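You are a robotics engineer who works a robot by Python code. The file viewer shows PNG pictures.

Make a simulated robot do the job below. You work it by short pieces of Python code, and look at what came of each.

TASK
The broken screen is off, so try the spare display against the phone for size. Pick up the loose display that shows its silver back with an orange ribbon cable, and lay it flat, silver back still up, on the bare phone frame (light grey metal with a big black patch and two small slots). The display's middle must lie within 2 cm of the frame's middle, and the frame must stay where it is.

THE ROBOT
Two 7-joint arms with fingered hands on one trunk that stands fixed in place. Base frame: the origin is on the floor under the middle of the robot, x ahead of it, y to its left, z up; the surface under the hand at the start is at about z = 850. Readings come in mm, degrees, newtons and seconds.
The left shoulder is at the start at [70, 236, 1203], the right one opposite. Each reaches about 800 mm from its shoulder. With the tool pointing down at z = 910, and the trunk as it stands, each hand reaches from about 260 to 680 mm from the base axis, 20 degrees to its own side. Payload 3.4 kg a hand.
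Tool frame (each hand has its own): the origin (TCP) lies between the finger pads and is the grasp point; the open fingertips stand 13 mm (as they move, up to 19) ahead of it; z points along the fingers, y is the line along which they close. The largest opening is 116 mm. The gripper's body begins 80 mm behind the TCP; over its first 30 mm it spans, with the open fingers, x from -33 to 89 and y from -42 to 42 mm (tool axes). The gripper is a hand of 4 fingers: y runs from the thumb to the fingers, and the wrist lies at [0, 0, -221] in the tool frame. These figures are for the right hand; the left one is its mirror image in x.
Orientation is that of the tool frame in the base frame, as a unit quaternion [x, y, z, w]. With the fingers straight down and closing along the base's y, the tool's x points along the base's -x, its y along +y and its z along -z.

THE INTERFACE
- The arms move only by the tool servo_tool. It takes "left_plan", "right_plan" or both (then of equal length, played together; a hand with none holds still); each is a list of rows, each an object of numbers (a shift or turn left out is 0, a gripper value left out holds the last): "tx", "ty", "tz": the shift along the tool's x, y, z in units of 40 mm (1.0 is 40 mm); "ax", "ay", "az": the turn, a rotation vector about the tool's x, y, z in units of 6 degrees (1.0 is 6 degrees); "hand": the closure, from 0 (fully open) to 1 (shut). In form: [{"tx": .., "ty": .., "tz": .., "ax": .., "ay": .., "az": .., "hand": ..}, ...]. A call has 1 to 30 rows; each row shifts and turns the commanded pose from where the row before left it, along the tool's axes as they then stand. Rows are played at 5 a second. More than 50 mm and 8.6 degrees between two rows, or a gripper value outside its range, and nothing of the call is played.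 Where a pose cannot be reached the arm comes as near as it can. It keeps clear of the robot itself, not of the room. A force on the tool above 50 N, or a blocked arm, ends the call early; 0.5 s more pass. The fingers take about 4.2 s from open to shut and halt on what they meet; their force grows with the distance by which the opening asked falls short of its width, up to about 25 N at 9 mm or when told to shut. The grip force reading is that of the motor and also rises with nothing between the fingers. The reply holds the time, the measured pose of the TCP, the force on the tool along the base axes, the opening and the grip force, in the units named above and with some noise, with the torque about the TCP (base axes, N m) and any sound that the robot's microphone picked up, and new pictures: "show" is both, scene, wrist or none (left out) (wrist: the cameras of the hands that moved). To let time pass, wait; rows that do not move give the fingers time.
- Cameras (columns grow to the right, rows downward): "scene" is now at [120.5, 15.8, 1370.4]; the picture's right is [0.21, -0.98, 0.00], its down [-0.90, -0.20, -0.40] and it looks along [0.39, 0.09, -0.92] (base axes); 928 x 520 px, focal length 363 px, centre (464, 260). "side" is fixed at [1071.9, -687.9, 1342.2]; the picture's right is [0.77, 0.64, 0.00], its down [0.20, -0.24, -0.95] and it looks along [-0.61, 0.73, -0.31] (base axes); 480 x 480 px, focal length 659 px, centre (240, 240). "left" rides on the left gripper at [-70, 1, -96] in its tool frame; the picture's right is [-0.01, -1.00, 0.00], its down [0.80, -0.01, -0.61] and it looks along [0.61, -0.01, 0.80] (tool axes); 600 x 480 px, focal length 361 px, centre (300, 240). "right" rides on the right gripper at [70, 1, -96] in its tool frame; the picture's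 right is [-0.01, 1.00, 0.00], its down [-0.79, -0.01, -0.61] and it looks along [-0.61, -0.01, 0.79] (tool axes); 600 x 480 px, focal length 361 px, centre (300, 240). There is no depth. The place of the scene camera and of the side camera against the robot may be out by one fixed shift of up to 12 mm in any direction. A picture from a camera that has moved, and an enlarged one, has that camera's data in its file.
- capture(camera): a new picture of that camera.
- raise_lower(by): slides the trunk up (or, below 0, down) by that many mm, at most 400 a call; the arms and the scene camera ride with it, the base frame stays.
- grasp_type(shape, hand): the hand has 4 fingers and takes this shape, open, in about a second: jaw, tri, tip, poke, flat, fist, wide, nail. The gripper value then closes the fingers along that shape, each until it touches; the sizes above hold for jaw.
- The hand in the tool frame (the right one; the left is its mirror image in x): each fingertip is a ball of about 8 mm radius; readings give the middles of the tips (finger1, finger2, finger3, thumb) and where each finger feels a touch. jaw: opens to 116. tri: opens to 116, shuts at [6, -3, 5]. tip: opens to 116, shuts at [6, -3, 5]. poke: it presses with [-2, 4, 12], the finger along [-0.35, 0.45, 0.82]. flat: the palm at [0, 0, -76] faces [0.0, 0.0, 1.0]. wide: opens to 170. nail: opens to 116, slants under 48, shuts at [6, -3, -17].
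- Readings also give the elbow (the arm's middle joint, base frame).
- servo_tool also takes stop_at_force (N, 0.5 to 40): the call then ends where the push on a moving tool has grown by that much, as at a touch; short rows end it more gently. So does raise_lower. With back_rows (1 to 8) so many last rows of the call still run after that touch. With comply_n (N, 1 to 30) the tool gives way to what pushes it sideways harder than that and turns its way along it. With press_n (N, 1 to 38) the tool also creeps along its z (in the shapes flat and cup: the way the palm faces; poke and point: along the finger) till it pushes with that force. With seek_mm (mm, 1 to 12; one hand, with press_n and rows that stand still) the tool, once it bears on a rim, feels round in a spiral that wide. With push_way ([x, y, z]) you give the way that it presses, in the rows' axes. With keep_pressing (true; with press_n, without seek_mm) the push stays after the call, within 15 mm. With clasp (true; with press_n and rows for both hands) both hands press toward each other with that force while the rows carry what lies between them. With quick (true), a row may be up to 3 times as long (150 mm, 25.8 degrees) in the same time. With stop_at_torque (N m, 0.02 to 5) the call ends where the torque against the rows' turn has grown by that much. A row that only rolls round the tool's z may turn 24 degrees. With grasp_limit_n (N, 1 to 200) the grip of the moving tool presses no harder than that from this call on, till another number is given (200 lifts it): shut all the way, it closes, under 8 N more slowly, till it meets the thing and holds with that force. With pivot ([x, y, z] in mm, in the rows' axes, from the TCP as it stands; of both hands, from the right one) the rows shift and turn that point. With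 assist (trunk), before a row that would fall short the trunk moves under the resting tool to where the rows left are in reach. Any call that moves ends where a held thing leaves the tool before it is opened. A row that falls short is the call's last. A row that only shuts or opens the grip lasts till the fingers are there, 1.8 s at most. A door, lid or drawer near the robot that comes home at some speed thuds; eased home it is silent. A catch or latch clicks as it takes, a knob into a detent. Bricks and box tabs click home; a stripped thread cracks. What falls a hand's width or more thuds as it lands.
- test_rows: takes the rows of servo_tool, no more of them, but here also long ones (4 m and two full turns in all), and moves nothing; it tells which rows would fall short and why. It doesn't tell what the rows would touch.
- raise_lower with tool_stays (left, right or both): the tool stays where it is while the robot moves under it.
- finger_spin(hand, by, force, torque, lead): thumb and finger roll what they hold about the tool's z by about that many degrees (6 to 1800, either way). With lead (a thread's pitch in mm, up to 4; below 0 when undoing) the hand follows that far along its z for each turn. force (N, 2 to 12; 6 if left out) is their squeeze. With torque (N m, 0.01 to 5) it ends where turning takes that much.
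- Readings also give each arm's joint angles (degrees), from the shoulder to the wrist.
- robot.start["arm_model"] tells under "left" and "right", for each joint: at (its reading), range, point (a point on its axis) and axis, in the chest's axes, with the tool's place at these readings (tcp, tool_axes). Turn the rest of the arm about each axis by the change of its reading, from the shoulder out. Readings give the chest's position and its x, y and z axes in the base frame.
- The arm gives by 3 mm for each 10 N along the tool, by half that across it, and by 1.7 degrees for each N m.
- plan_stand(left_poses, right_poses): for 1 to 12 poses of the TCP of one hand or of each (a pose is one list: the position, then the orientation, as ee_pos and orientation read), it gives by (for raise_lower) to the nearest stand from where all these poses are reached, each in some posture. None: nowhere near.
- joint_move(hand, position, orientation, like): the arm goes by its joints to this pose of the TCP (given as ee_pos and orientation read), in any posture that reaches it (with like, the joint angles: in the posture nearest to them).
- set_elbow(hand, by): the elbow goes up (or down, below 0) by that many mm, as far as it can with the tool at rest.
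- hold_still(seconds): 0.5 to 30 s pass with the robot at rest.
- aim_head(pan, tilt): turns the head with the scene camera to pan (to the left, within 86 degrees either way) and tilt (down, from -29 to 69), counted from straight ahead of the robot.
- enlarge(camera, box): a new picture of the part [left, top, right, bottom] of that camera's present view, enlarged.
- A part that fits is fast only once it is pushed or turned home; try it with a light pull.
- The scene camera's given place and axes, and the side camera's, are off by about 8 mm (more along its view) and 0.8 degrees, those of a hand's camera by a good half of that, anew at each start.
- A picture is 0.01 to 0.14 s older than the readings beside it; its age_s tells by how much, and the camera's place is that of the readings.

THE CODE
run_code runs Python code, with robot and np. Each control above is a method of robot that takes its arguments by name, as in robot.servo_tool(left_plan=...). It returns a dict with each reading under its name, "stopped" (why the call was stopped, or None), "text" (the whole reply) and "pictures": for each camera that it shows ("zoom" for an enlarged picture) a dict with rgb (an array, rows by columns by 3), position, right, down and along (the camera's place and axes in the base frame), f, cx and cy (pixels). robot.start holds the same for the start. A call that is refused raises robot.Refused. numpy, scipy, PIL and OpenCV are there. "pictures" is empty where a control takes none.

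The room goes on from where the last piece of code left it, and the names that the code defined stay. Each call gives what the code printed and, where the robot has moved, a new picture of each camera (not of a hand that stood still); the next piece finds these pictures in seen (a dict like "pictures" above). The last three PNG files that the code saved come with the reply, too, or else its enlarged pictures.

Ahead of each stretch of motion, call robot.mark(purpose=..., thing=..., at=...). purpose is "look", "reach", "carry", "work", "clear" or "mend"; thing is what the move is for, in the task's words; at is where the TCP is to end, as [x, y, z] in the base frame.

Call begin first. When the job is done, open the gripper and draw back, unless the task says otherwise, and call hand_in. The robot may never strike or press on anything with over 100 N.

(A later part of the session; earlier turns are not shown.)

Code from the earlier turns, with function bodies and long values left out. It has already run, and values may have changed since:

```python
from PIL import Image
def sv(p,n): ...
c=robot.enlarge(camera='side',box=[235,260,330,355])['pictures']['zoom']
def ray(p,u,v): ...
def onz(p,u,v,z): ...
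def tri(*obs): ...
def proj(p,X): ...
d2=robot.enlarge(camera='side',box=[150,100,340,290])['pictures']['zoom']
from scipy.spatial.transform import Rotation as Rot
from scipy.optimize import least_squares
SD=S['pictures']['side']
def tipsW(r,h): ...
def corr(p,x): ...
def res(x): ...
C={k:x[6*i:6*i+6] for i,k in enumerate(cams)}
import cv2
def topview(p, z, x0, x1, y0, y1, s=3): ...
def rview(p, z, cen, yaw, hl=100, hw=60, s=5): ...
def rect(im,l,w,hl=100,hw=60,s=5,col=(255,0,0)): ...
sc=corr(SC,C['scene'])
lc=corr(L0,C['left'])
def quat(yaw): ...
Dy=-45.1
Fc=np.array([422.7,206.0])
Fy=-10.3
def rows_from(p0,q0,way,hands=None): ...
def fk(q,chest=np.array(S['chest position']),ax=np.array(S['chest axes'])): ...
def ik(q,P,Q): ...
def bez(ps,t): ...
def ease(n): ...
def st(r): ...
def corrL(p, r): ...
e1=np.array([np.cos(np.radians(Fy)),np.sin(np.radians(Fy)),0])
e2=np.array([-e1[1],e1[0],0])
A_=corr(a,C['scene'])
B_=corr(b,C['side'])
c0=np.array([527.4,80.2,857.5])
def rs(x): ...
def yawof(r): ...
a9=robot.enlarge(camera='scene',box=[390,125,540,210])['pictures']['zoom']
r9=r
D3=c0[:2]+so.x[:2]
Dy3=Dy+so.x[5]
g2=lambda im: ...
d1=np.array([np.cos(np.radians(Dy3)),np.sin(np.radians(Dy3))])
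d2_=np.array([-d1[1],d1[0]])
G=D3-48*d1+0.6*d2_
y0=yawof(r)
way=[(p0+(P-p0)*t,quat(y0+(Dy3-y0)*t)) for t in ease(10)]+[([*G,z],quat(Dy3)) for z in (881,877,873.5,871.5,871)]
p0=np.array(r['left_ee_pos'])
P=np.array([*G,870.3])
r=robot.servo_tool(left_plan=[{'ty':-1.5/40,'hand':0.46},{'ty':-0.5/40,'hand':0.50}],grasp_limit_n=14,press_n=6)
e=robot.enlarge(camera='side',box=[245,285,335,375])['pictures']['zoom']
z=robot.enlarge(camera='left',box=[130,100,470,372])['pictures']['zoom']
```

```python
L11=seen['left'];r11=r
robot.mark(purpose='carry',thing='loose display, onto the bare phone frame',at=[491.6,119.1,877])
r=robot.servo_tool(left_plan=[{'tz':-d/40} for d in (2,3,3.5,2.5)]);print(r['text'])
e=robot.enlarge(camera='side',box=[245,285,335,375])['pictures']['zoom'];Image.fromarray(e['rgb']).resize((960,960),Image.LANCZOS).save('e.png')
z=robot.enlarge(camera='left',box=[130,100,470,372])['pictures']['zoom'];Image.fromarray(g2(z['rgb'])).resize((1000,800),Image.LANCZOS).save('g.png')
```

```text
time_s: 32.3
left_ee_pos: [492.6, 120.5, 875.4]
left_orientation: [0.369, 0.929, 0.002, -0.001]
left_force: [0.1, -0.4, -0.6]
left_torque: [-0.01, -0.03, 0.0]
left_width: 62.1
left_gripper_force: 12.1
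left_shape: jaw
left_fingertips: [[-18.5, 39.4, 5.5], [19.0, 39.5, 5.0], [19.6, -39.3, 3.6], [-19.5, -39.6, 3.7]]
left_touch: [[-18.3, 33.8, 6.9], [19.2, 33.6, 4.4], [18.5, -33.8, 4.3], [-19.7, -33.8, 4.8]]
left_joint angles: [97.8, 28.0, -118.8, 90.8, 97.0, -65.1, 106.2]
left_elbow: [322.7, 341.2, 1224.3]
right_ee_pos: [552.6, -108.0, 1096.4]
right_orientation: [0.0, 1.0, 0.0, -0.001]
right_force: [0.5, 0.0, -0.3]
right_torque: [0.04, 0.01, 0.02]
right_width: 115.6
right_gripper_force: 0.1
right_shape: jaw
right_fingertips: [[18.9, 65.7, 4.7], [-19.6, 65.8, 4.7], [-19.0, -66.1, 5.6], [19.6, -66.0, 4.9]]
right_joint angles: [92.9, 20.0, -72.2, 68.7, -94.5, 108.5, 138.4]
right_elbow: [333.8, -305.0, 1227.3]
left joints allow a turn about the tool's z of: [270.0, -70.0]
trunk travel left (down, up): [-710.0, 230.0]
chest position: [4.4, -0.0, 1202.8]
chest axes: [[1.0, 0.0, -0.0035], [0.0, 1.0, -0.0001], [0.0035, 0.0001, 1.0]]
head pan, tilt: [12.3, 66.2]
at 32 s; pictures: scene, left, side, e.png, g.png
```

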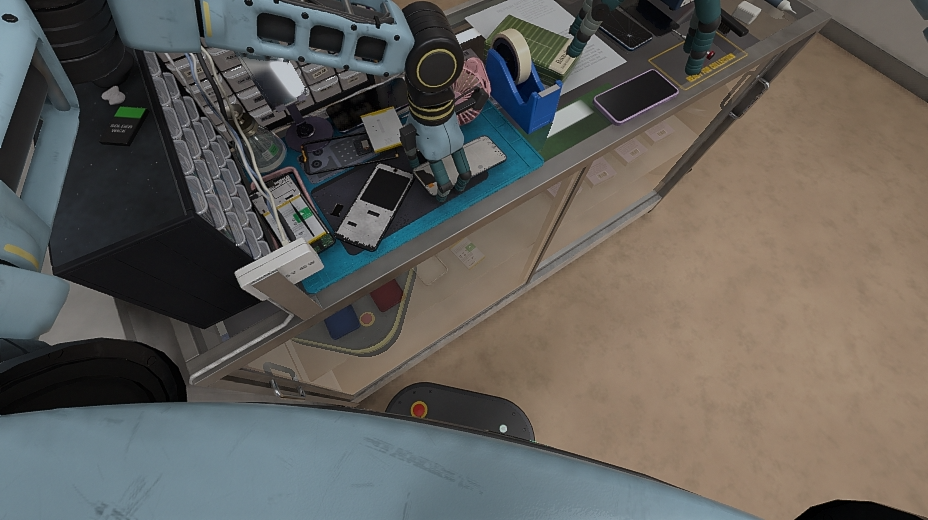

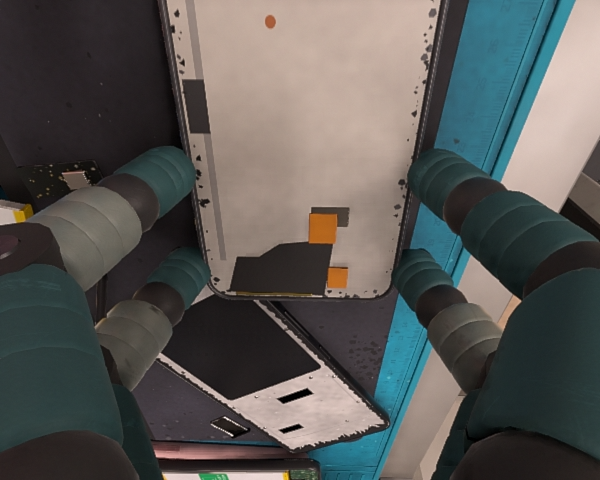

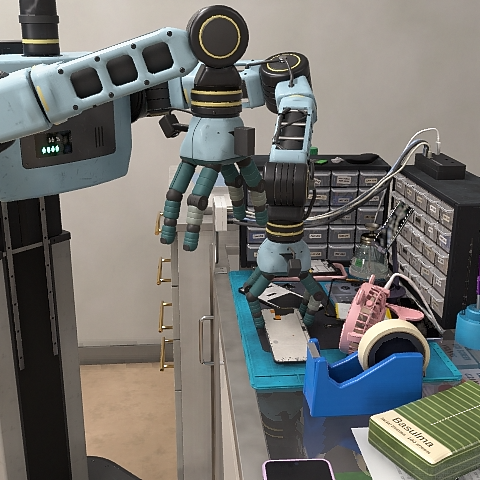

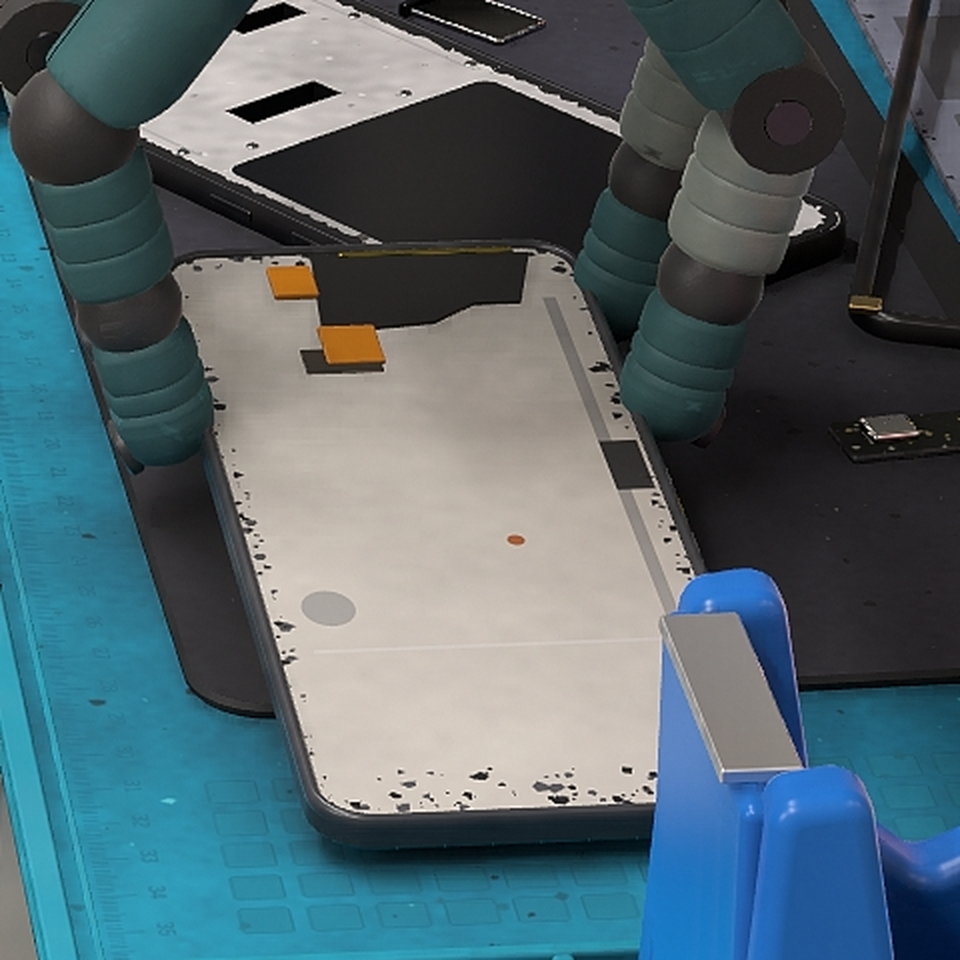

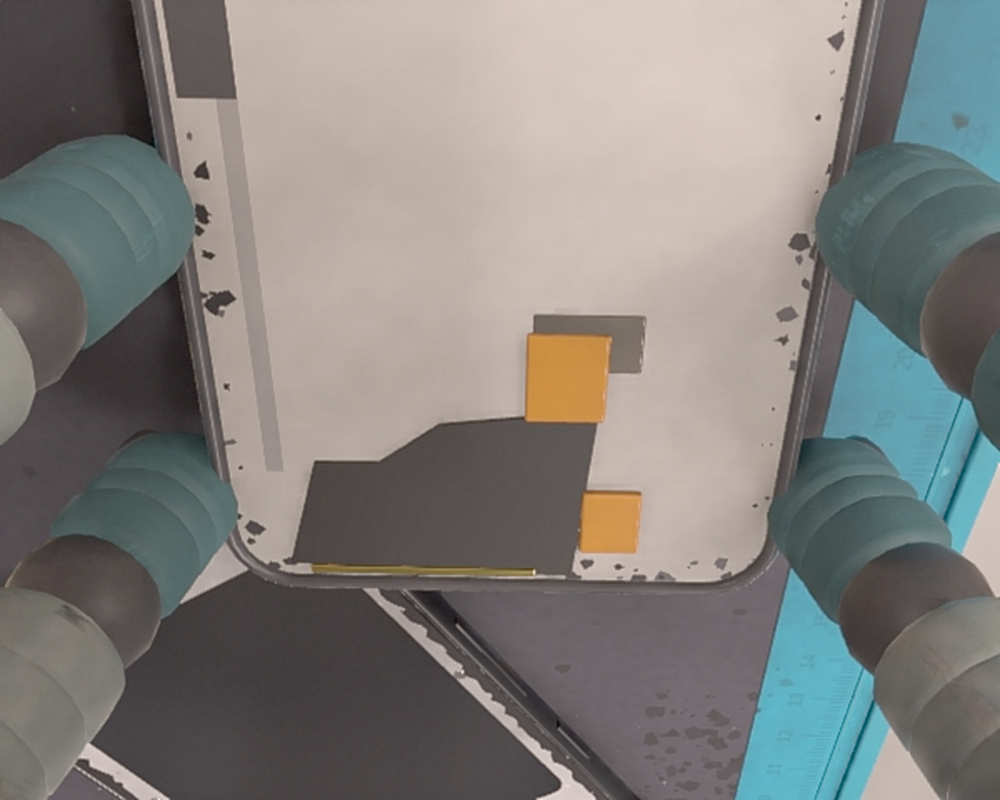

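```python
L12=seen['left'];r12=r
print('charger top corner',tri((sc,302,237),(lc,411,272),(corr(d2,C['side']),385/2,495/2)))
print('charger other corner',tri((sc,236,272),(lc,317,320)))
print('dark plug',tri((lc,366,243),(corr(d2,C['side']),405/2,618/2)))
# the grey box on the hand's back, from the scene picture with the hand low
box=onz(corr(a9,C['scene']),160+3,75-1,r9['left_ee_pos'][2]+88)
print('box corner in tool',Rot.from_quat(r9['left_orientation']).inv().apply(box-np.array(r9['left_ee_pos'])))
box=onz(corr(a9,C['scene']),185+3,105-1,r9['left_ee_pos'][2]+88)
print('box corner in tool',Rot.from_quat(r9['left_orientation']).inv().apply(box-np.array(r9['left_ee_pos'])))
def quatp(yaw,pitch): return (Rot.from_quat(quat(yaw))*Rot.from_euler('y',-pitch,degrees=True)).as_quat()
T=np.array([*Fc,873.5])+(6-50.5)*e1-3.0*e2
Rf=Rot.from_quat(quatp(Fy,4.3));print(T,'far end',T+Rf.apply([-130,0,10]))
for y in(-16,16):
    for zz in(-85,-125):print(T+Rf.apply([56,y,zz]))
z2_=robot.enlarge(camera='left',box=[130,100,470,372])['pictures']['zoom']
print('change since lift',np.abs(cv2.GaussianBlur(z2_['rgb'].astype(float)-z['rgb'].astype(float),(5,5),0)).max())
```

```text
charger top corner (array([ 282.1,  219. , 1011.3]), [np.float64(4.570329509891708), np.float64(4.691168469853803), np.float64(5.757424013212933)])
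charger other corner (array([227.1, 277.7, 999.3]), [np.float64(0.8033253681852096), np.float64(0.8033253681851412)])
dark plug (array([274.7, 240.7, 962.8]), [np.float64(0.22667811131055113), np.float64(0.22667811131054263)])
box corner in tool [ 47.9  -0.2 -88.1]
box corner in tool [ 47.5 -10.8 -88.1]
[378.4 211.  873.5] far end [506.7 187.7 873.3]
[314.3 206.4 954.1]
[311.4 206.9 993.9]
[320.  237.9 954.1]
[317.1 238.4 993.9]
change since lift 3.4609375
at 32 s; pictures: 085_zoom.png
```

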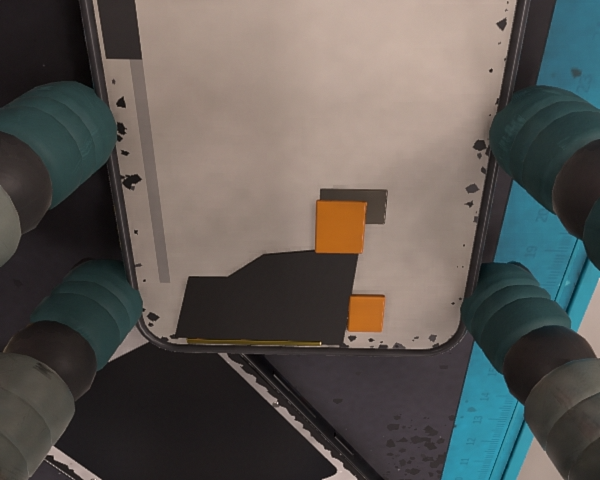

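```python
robot.mark(purpose='carry',thing='loose display, onto the bare phone frame',at=[float(T[0]),float(T[1]),871])
p0=np.array(r['left_ee_pos']);y0=yawof(r);n=12;way=[]
zs=[878,880.5,882,882.5,882.5,882.5,882.5,882,881,879.5,878,877]
ps=[1,2.5,4,5,5,5,5,5,5,4.8,4.6,4.5]
sm=lambda s:(lambda s:s*s*(3-2*s))(min(1,max(0,s)))
for i in range(n):
    s=sm((i+.5)/(n-.5));sy=sm((i-1.5)/(n-2.5))
    way.append(([*(p0[:2]+(T[:2]-p0[:2])*s),zs[i]],quatp(y0+(Fy-y0)*sy,ps[i])))
r=robot.servo_tool(left_plan=rows_from(p0,r['left_orientation'],way));print(r['text'])
e=robot.enlarge(camera='side',box=[235,250,335,350])['pictures']['zoom'];Image.fromarray(e['rgb']).resize((960,960),Image.LANCZOS).save('e.png')
g=robot.enlarge(camera='scene',box=[270,145,480,265])['pictures']['zoom'];sv(g,'a2.png')
z=robot.enlarge(camera='left',box=[130,100,470,372])['pictures']['zoom'];Image.fromarray(g2(z['rgb'])).resize((1000,800),Image.LANCZOS).save('g.png')
```

```text
time_s: 35.5
left_ee_pos: [378.4, 211.2, 880.0]
left_orientation: [0.09, 0.995, -0.003, 0.041]
left_force: [-0.7, -1.2, -0.9]
left_torque: [0.01, 0.01, 0.02]
left_width: 62.0
left_gripper_force: 11.6
left_shape: jaw
left_fingertips: [[-18.5, 39.4, 5.5], [19.0, 39.5, 5.0], [19.6, -39.3, 3.6], [-19.5, -39.6, 3.7]]
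left_touch: [[-17.6, 34.2, 7.0], [20.4, 34.1, 4.9], [19.4, -33.9, 4.2], [-19.2, -33.4, 4.9]]
left_joint angles: [100.2, 60.8, -122.0, 127.9, 74.9, -66.3, 149.0]
left_elbow: [222.6, 461.3, 1218.0]
right_ee_pos: [553.2, -106.8, 1096.1]
right_orientation: [0.0, 1.0, 0.0, -0.001]
right_force: [0.1, 1.7, -0.8]
right_torque: [0.0, 0.0, 0.0]
right_width: 115.6
right_gripper_force: 0.1
right_shape: jaw
right_fingertips: [[18.9, 65.7, 4.7], [-19.6, 65.8, 4.7], [-19.0, -66.1, 5.6], [19.6, -66.0, 4.9]]
right_joint angles: [92.9, 19.9, -72.2, 68.5, -94.5, 108.5, 138.3]
right_elbow: [335.5, -302.6, 1226.8]
left joints allow a turn about the tool's z of: [320.0, -20.0]
trunk travel left (down, up): [-710.0, 230.0]
chest position: [3.2, 1.6, 1202.4]
chest axes: [[1.0, 0.0, -0.003], [0.0, 1.0, -0.0007], [0.003, 0.0007, 1.0]]
head pan, tilt: [12.3, 66.2]
at 36 s; pictures: scene, left, side, e.png, a2.png, g.png
```

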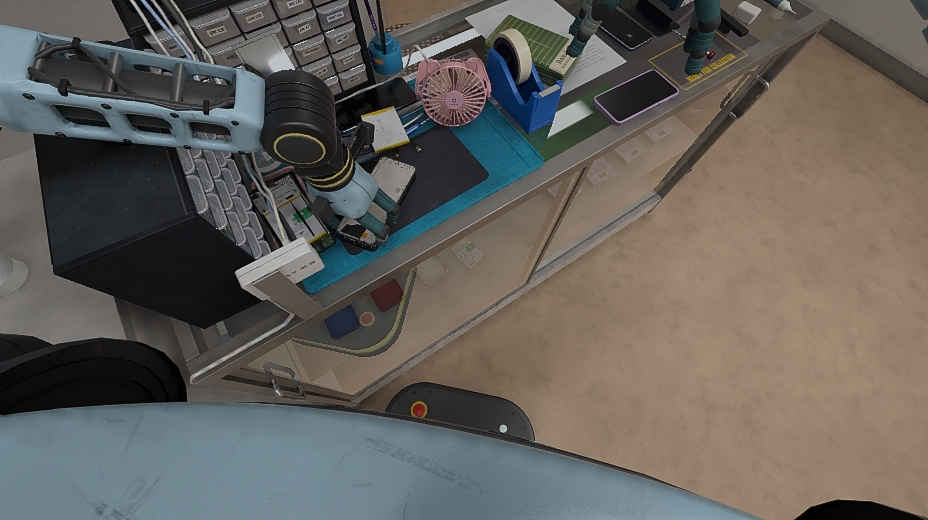

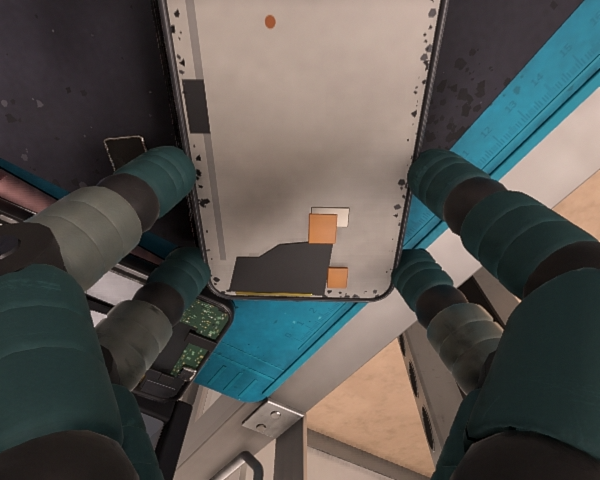

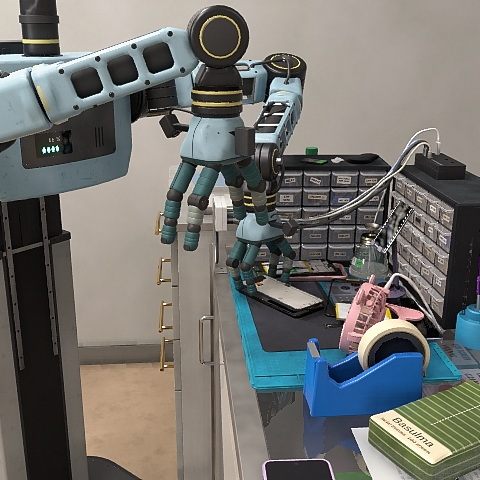

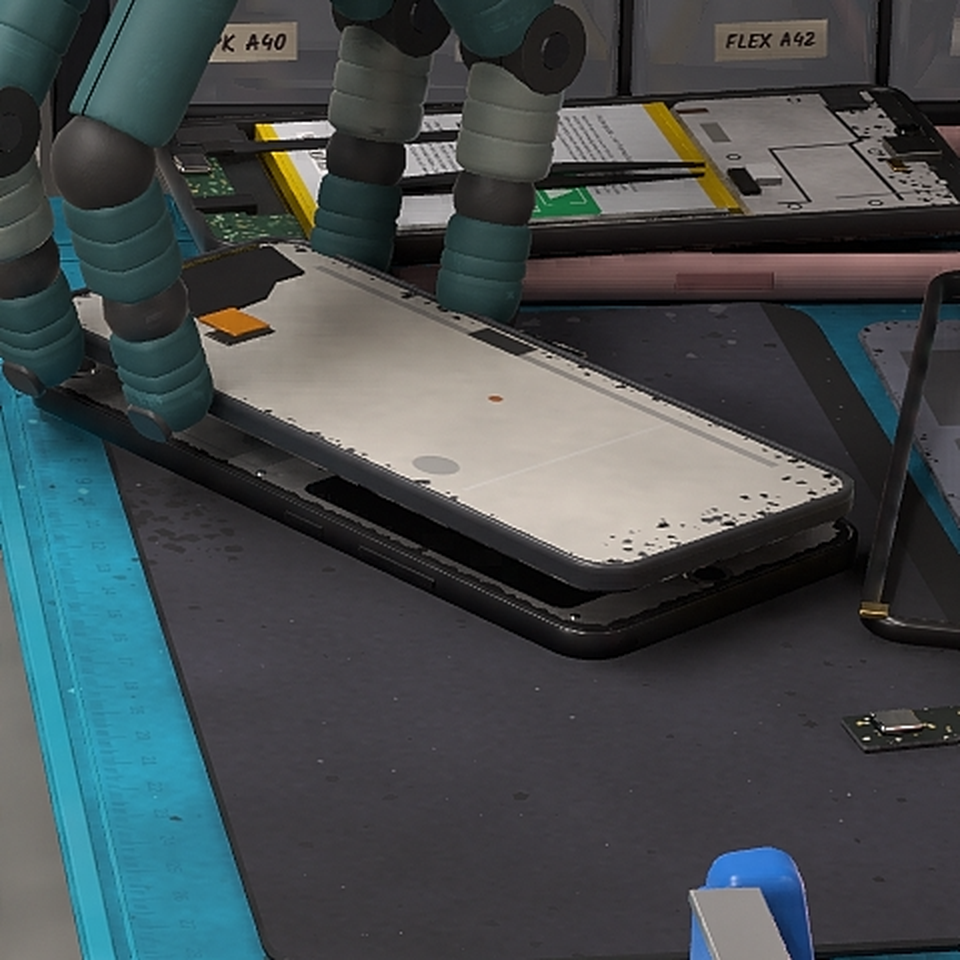

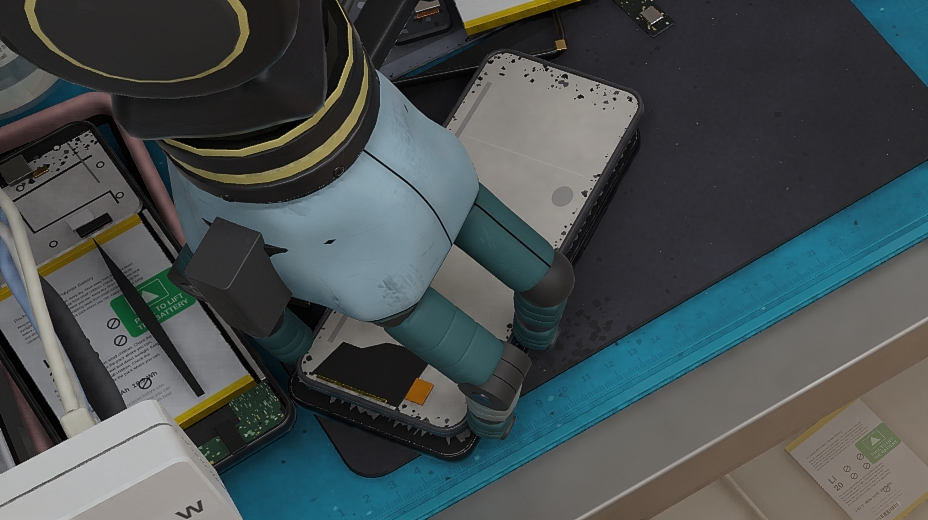

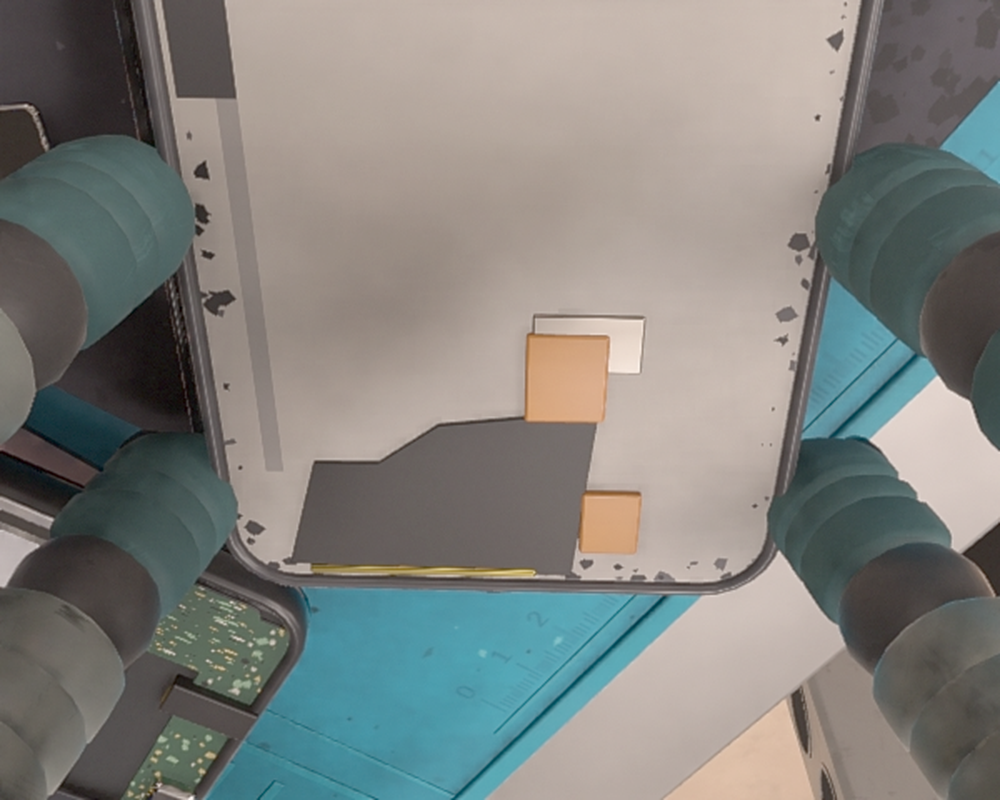

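```python
L13=seen['left'];r13=r;G_=corr(g,C['scene']);E_=corr(e,C['side'])
uv=lambda X:np.array([(X[:2]-Fc)@e1[:2],(X[:2]-Fc)@e2[:2],X[2]])
obs=[(G_,onz(A_,578,272.5,857.5),np.array([564.5,195])),(G_,onz(A_,277,396,858.4),np.array([421,390])),
(E_,onz(B_,555.5/2,429/2,857.5),np.array([495.5,399])/2),(E_,onz(B_,339/2,497/2,857.5),np.array([435.5,464.5])/2),
(E_,onz(B_,686/2,354/2,857.5),np.array([503,341.5])/2),(E_,onz(B_,382/2,235/2,858.4),np.array([234,321])/2)]
so=least_squares(rs,np.array([-100,120,12,0,0,35.]));print(so.x,so.fun,uv(c0+so.x[:3]),Dy+so.x[5])
i1=rect(rview(L13,861,Fc,Fy,hw=75),160,74.5,hw=75);i2=rect(rview(L13,869.5,Fc,Fy,hw=75),160,74.5,hw=75)
for im in(i1,i2):
    for X in tipsW(r,'left'):
        w=uv(X);cv2.circle(im,(int(500+5*w[0]),int(375-5*w[1])),40,(255,255,0),1)
print([uv(X) for X in tipsW(r,'left')])
Image.fromarray(np.hstack([i1[:,:560],i2[:,:560]])).save('rf.png')
```

```text
[-100.4  121.6   14.5   -1.1   -0.2   34.6] [-0.3  0.1  0.2 -0.2  0.1 -0.2 -0.3  0.1 -0.1  0.1  0.2  0. ] [  4.9  -3.4 872. ] -10.504229619890296
[array([-25.6,  36.6, 876.1]), array([-63. ,  36.7, 873.5]), array([-63.8, -42.1, 874.7]), array([-24.8, -42.4, 877.9])]
at 36 s; pictures: rf.png
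```

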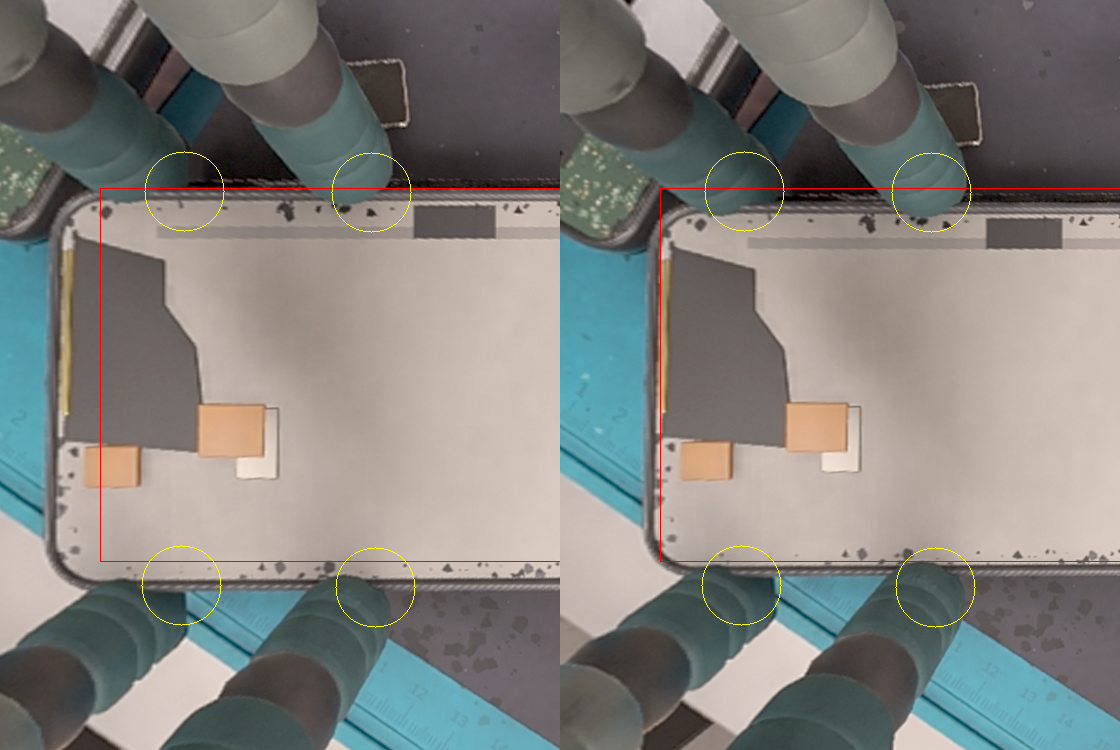

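```python
p0=np.array(r['left_ee_pos']);q0=r['left_orientation']
way=[(p0+e2*min(1,d/4)*1.0-[0,0,d],q0) for d in np.cumsum([2,2,1.5,1.2,1,1,.8,.8])]
r=robot.servo_tool(left_plan=rows_from(p0,q0,way),stop_at_force=2.0);print(r['text'])
e=robot.enlarge(camera='side',box=[225,250,335,360])['pictures']['zoom'];Image.fromarray(g2(e['rgb'])).resize((960,960),Image.LANCZOS).save('e.png')
g=robot.enlarge(camera='scene',box=[270,145,480,265])['pictures']['zoom'];sv(g,'a2.png')
```

```text
time_s: 36.9
left_ee_pos: [379.3, 210.7, 874.3]
left_orientation: [0.09, 0.995, -0.002, 0.04]
left_force: [-0.2, -1.0, 1.5]
left_torque: [0.05, 0.02, -0.05]
left_width: 62.0
left_gripper_force: 11.5
left_shape: jaw
left_fingertips: [[-18.5, 39.4, 5.5], [19.0, 39.5, 5.0], [19.6, -39.3, 3.6], [-19.5, -39.6, 3.7]]
left_touch: [[-18.1, 34.0, 7.3], [19.2, 33.9, 4.5], [18.3, -34.3, 3.6], [-19.2, -33.8, 4.5]]
left_joint angles: [99.4, 60.2, -122.1, 127.3, 74.3, -66.0, 149.3]
left_elbow: [228.1, 463.5, 1213.4]
right_ee_pos: [553.3, -106.9, 1095.9]
right_orientation: [0.0, 1.0, 0.0, -0.002]
right_force: [-0.2, -0.1, 0.6]
right_torque: [-0.04, 0.02, -0.01]
right_width: 115.6
right_gripper_force: 0.2
right_shape: jaw
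right_fingertips: [[18.9, 65.7, 4.7], [-19.6, 65.8, 4.7], [-19.0, -66.1, 5.6], [19.6, -66.0, 4.9]]
right_joint angles: [92.9, 19.9, -72.2, 68.4, -94.5, 108.5, 138.3]
right_elbow: [335.5, -302.6, 1226.8]
left joints allow a turn about the tool's z of: [320.0, -20.0]
trunk travel left (down, up): [-710.0, 230.0]
chest position: [3.2, 1.6, 1202.4]
chest axes: [[1.0, 0.0, -0.003], [0.0, 1.0, -0.0006], [0.003, 0.0006, 1.0]]
head pan, tilt: [12.3, 66.2]
stopped in row 5 (left hand): the force on the tool changed by as much as was asked; the commanded pose now lies on the row's line, as far along as the tool got
at 37 s; pictures: scene, left, side, e.png, a2.png
```

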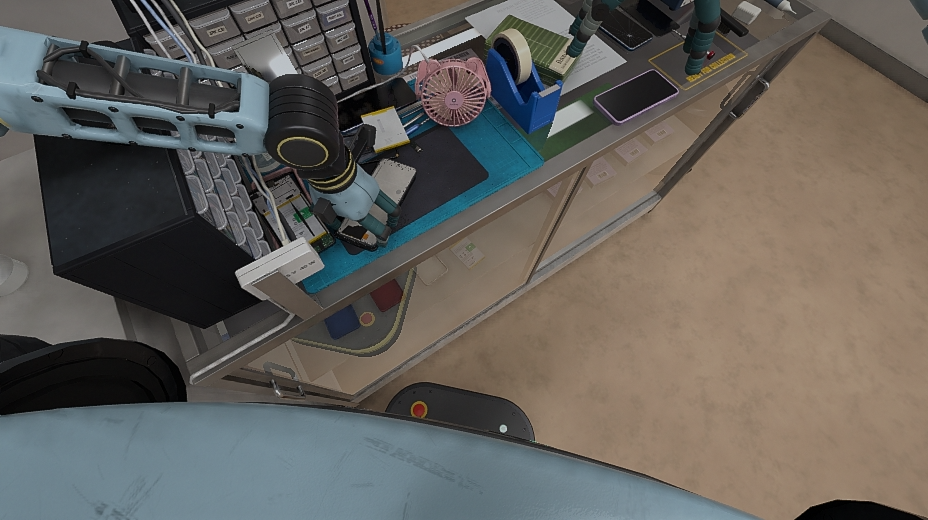

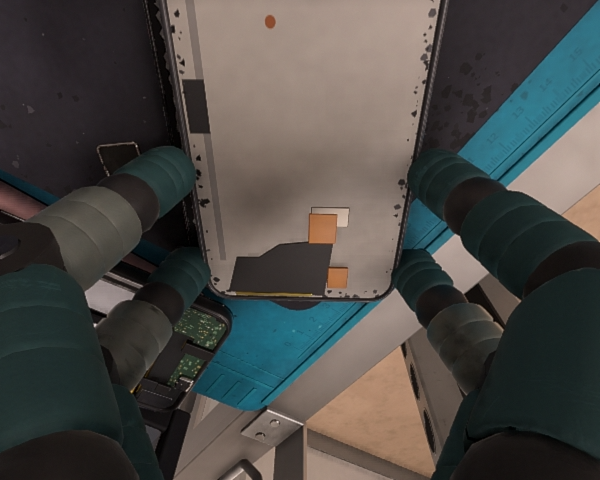

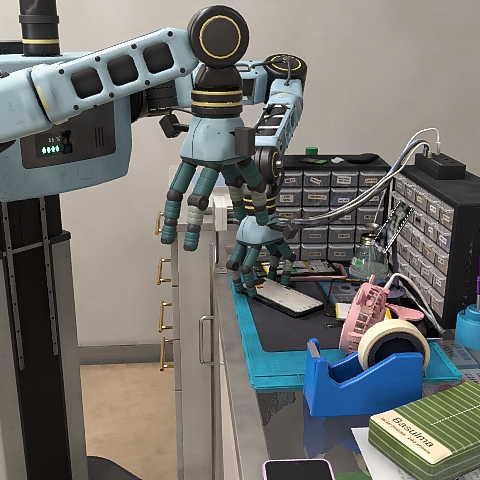

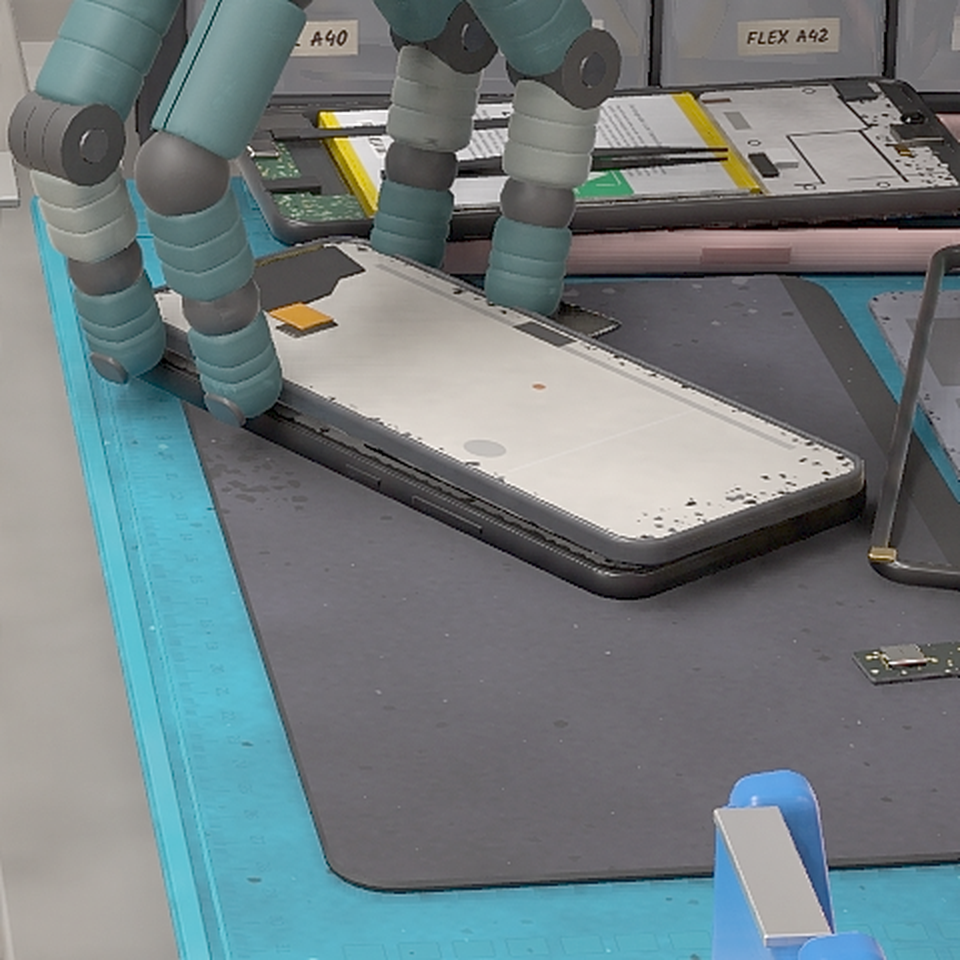

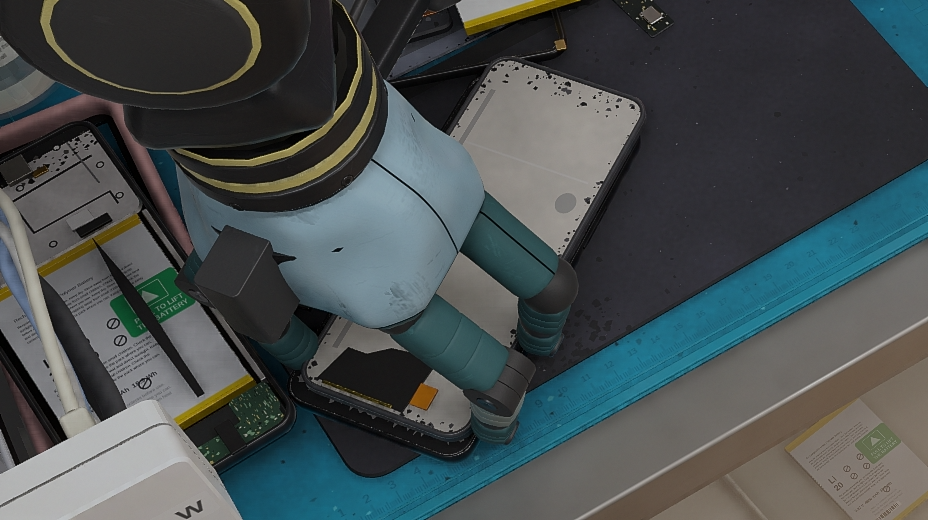

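```python
p0=np.array(r['left_ee_pos']);q0=r['left_orientation']
End=np.array([420,215,1060.])
robot.mark(purpose='clear',thing='display on the bare phone frame',at=End.tolist())
r=robot.servo_tool(left_plan=rows_from(p0,q0,[(p0-[0,0,.8],q0)]*2,[0.365]*2));st(r);print(r.get('left_touch'))
if r['left_width']>71:
    p0=np.array(r['left_ee_pos']);q0=r['left_orientation']
    ctrl=[p0,p0+[0,0,80],p0+[15,0,140],End];ts=ease(12)
    hs=[0.365,0.365,0.365,0.33,0.28,0.23,0.18,0.13,0.08,0.03,0,0]
    r=robot.servo_tool(left_plan=rows_from(p0,q0,[(bez(ctrl,t),quatp(Fy,4.5*(1-t))) for t in ts],hs));print(r['text'])
e=robot.enlarge(camera='side',box=[235,260,330,355])['pictures']['zoom'];Image.fromarray(g2(e['rgb'])).resize((960,960),Image.LANCZOS).save('e.png')
g=robot.enlarge(camera='scene',box=[320,110,530,270])['pictures']['zoom'];sv(g,'a2.png')
```

```text
stopped None
time_s 38.2
left_ee_pos [378.4, 210.6, 874.2]
left_orientation [0.09, 0.995, -0.003, 0.041]
left_force [0.9, 0.5, 0.5]
left_torque [-0.03, -0.03, 0.0]
left_width 72.8
left_gripper_force 0.1
left_fingertips [[-19.0, 44.3, 4.6], [19.2, 45.2, 4.6], [18.8, -45.6, 4.2], [-18.4, -44.8, 4.1]]
left_joint angles [99.2, 60.4, -122.2, 127.5, 74.0, -65.8, 149.4]
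left_elbow [226.9, 459.4, 1210.2]
chest position [3.2, 1.6, 1202.4]
None
time_s: 41.1
left_ee_pos: [422.2, 218.0, 1058.6]
left_orientation: [0.089, 0.996, -0.001, -0.002]
left_force: [0.4, -0.4, 0.1]
left_torque: [-0.01, -0.01, -0.04]
left_width: 115.4
left_gripper_force: 0.0
left_shape: jaw
left_fingertips: [[-19.2, 65.8, 4.9], [19.0, 65.8, 4.5], [19.7, -65.2, 3.6], [-19.4, -66.3, 3.8]]
left_joint angles: [116.9, 57.8, -106.0, 115.6, 105.7, -90.4, 135.6]
left_elbow: [226.5, 453.5, 1275.2]
right_ee_pos: [553.2, -106.9, 1096.1]
right_orientation: [0.0, 1.0, 0.0, -0.001]
right_force: [0.9, 0.0, 0.4]
right_torque: [0.02, 0.0, 0.0]
right_width: 115.6
right_gripper_force: 0.0
right_shape: jaw
right_fingertips: [[18.9, 65.7, 4.7], [-19.6, 65.8, 4.7], [-19.0, -66.1, 5.6], [19.6, -66.0, 4.9]]
right_joint angles: [93.0, 19.9, -72.2, 68.5, -94.5, 108.5, 138.3]
right_elbow: [336.9, -304.7, 1223.4]
left joints allow a turn about the tool's z of: [310.0, -40.0]
trunk travel left (down, up): [-710.0, 230.0]
chest position: [3.3, 1.6, 1202.1]
chest axes: [[1.0, 0.0, -0.0031], [0.0, 1.0, -0.0007], [0.0031, 0.0007, 1.0]]
head pan, tilt: [12.3, 66.2]
at 41 s; pictures: scene, left, side, e.png, a2.png
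```

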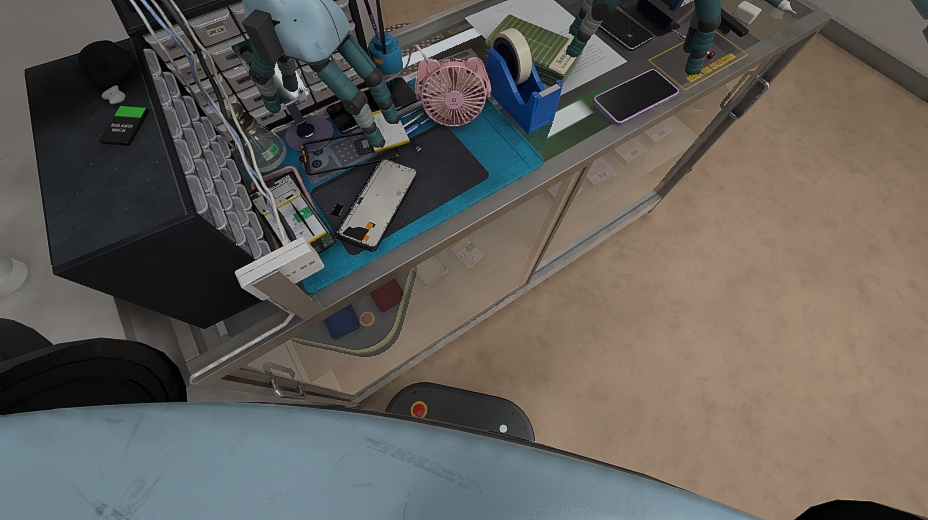

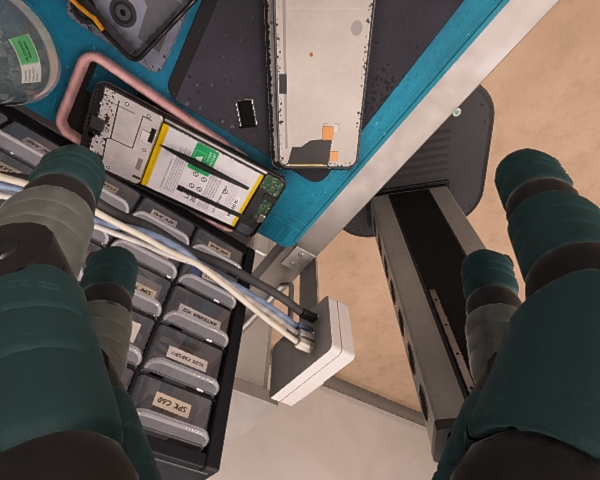

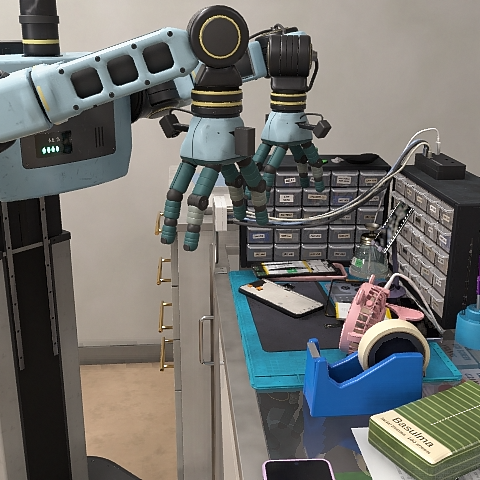

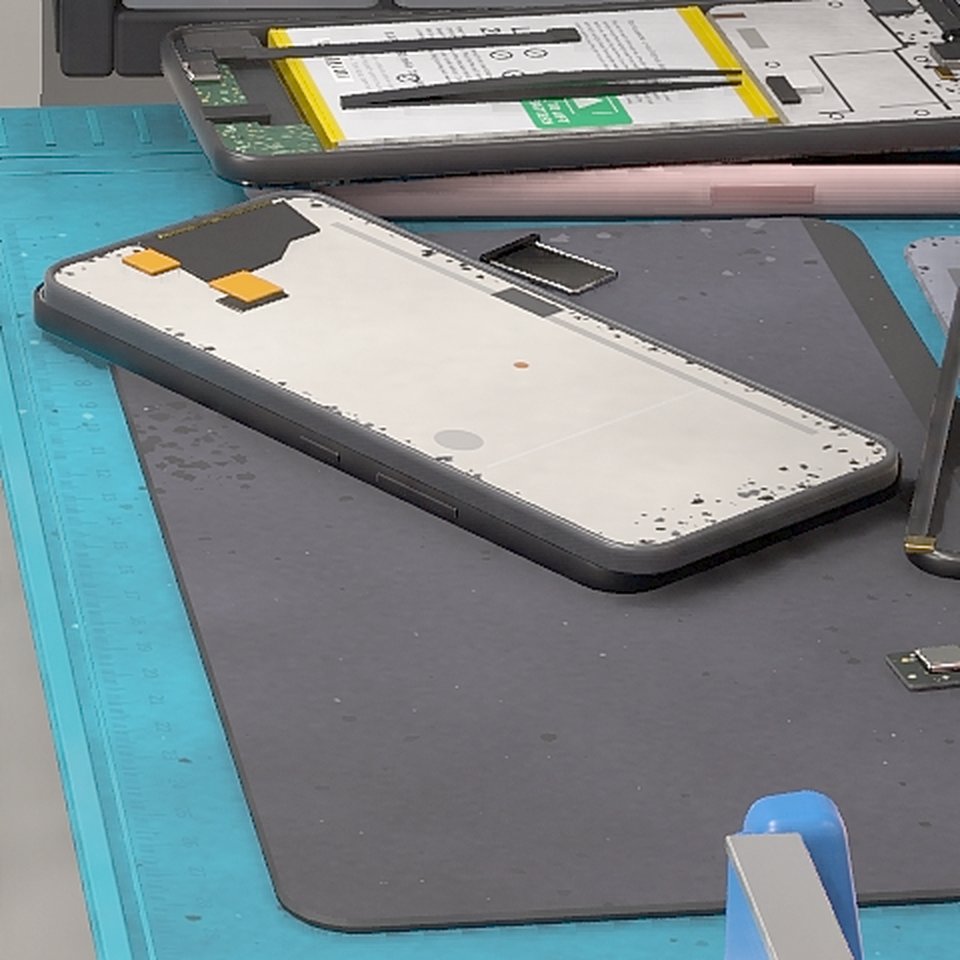

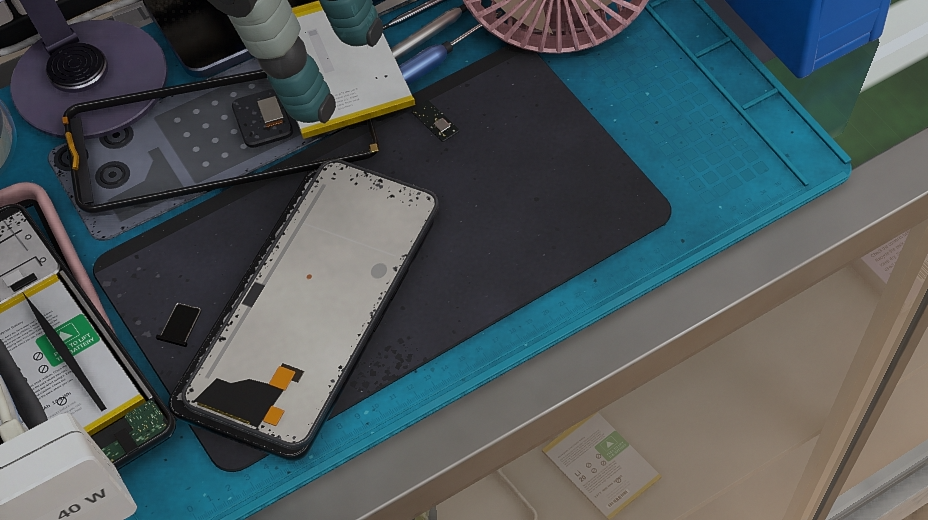

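```python
G_=corr(g,C['scene']);E_=corr(e,C['side'])
obs=[(G_,onz(A_,578,272.5,857.5),np.array([379.5,270.5])),(G_,onz(A_,277,396,858.4),np.array([275,415.5])),(G_,onz(A_,468.5,224,857.5),np.array([309.5,276.5])),
(E_,onz(B_,555.5/2,429/2,857.5),np.array([521,365])/2),(E_,onz(B_,339/2,497/2,857.5),np.array([458.5,440])/2),
(E_,onz(B_,686/2,354/2,857.5),np.array([528,302])/2),(E_,onz(B_,382/2,235/2,858.4),np.array([246,285])/2)]
so=least_squares(rs,np.array([-100,120,6,0,0,35.]));w=uv(c0+so.x[:3]);print('offset',w,np.hypot(*w[:2]),'tilt',so.x[3:5],'yaw',Dy+so.x[5])
d=np.abs(cv2.GaussianBlur(e['rgb'].astype(float)-c['rgb'].astype(float),(3,3),0))
d0=np.abs(seen['side']['rgb'].astype(float)-SD['rgb'].astype(float))
Image.fromarray(np.clip(np.hstack([d,d0])*5,0,255).astype(np.uint8)).save('diff.png')
```

```text
offset [  5.1  -3.4 862.7] 6.084941208555091 tilt [0.3 0.1] yaw -10.157840686224723
at 41 s; pictures: diff.png
```

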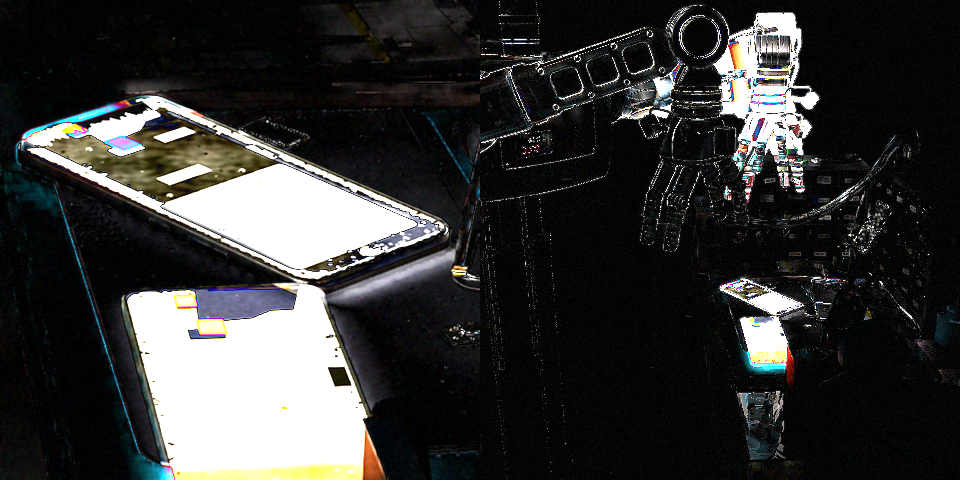

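Request:
hand_in()

```text
Handed in.
```

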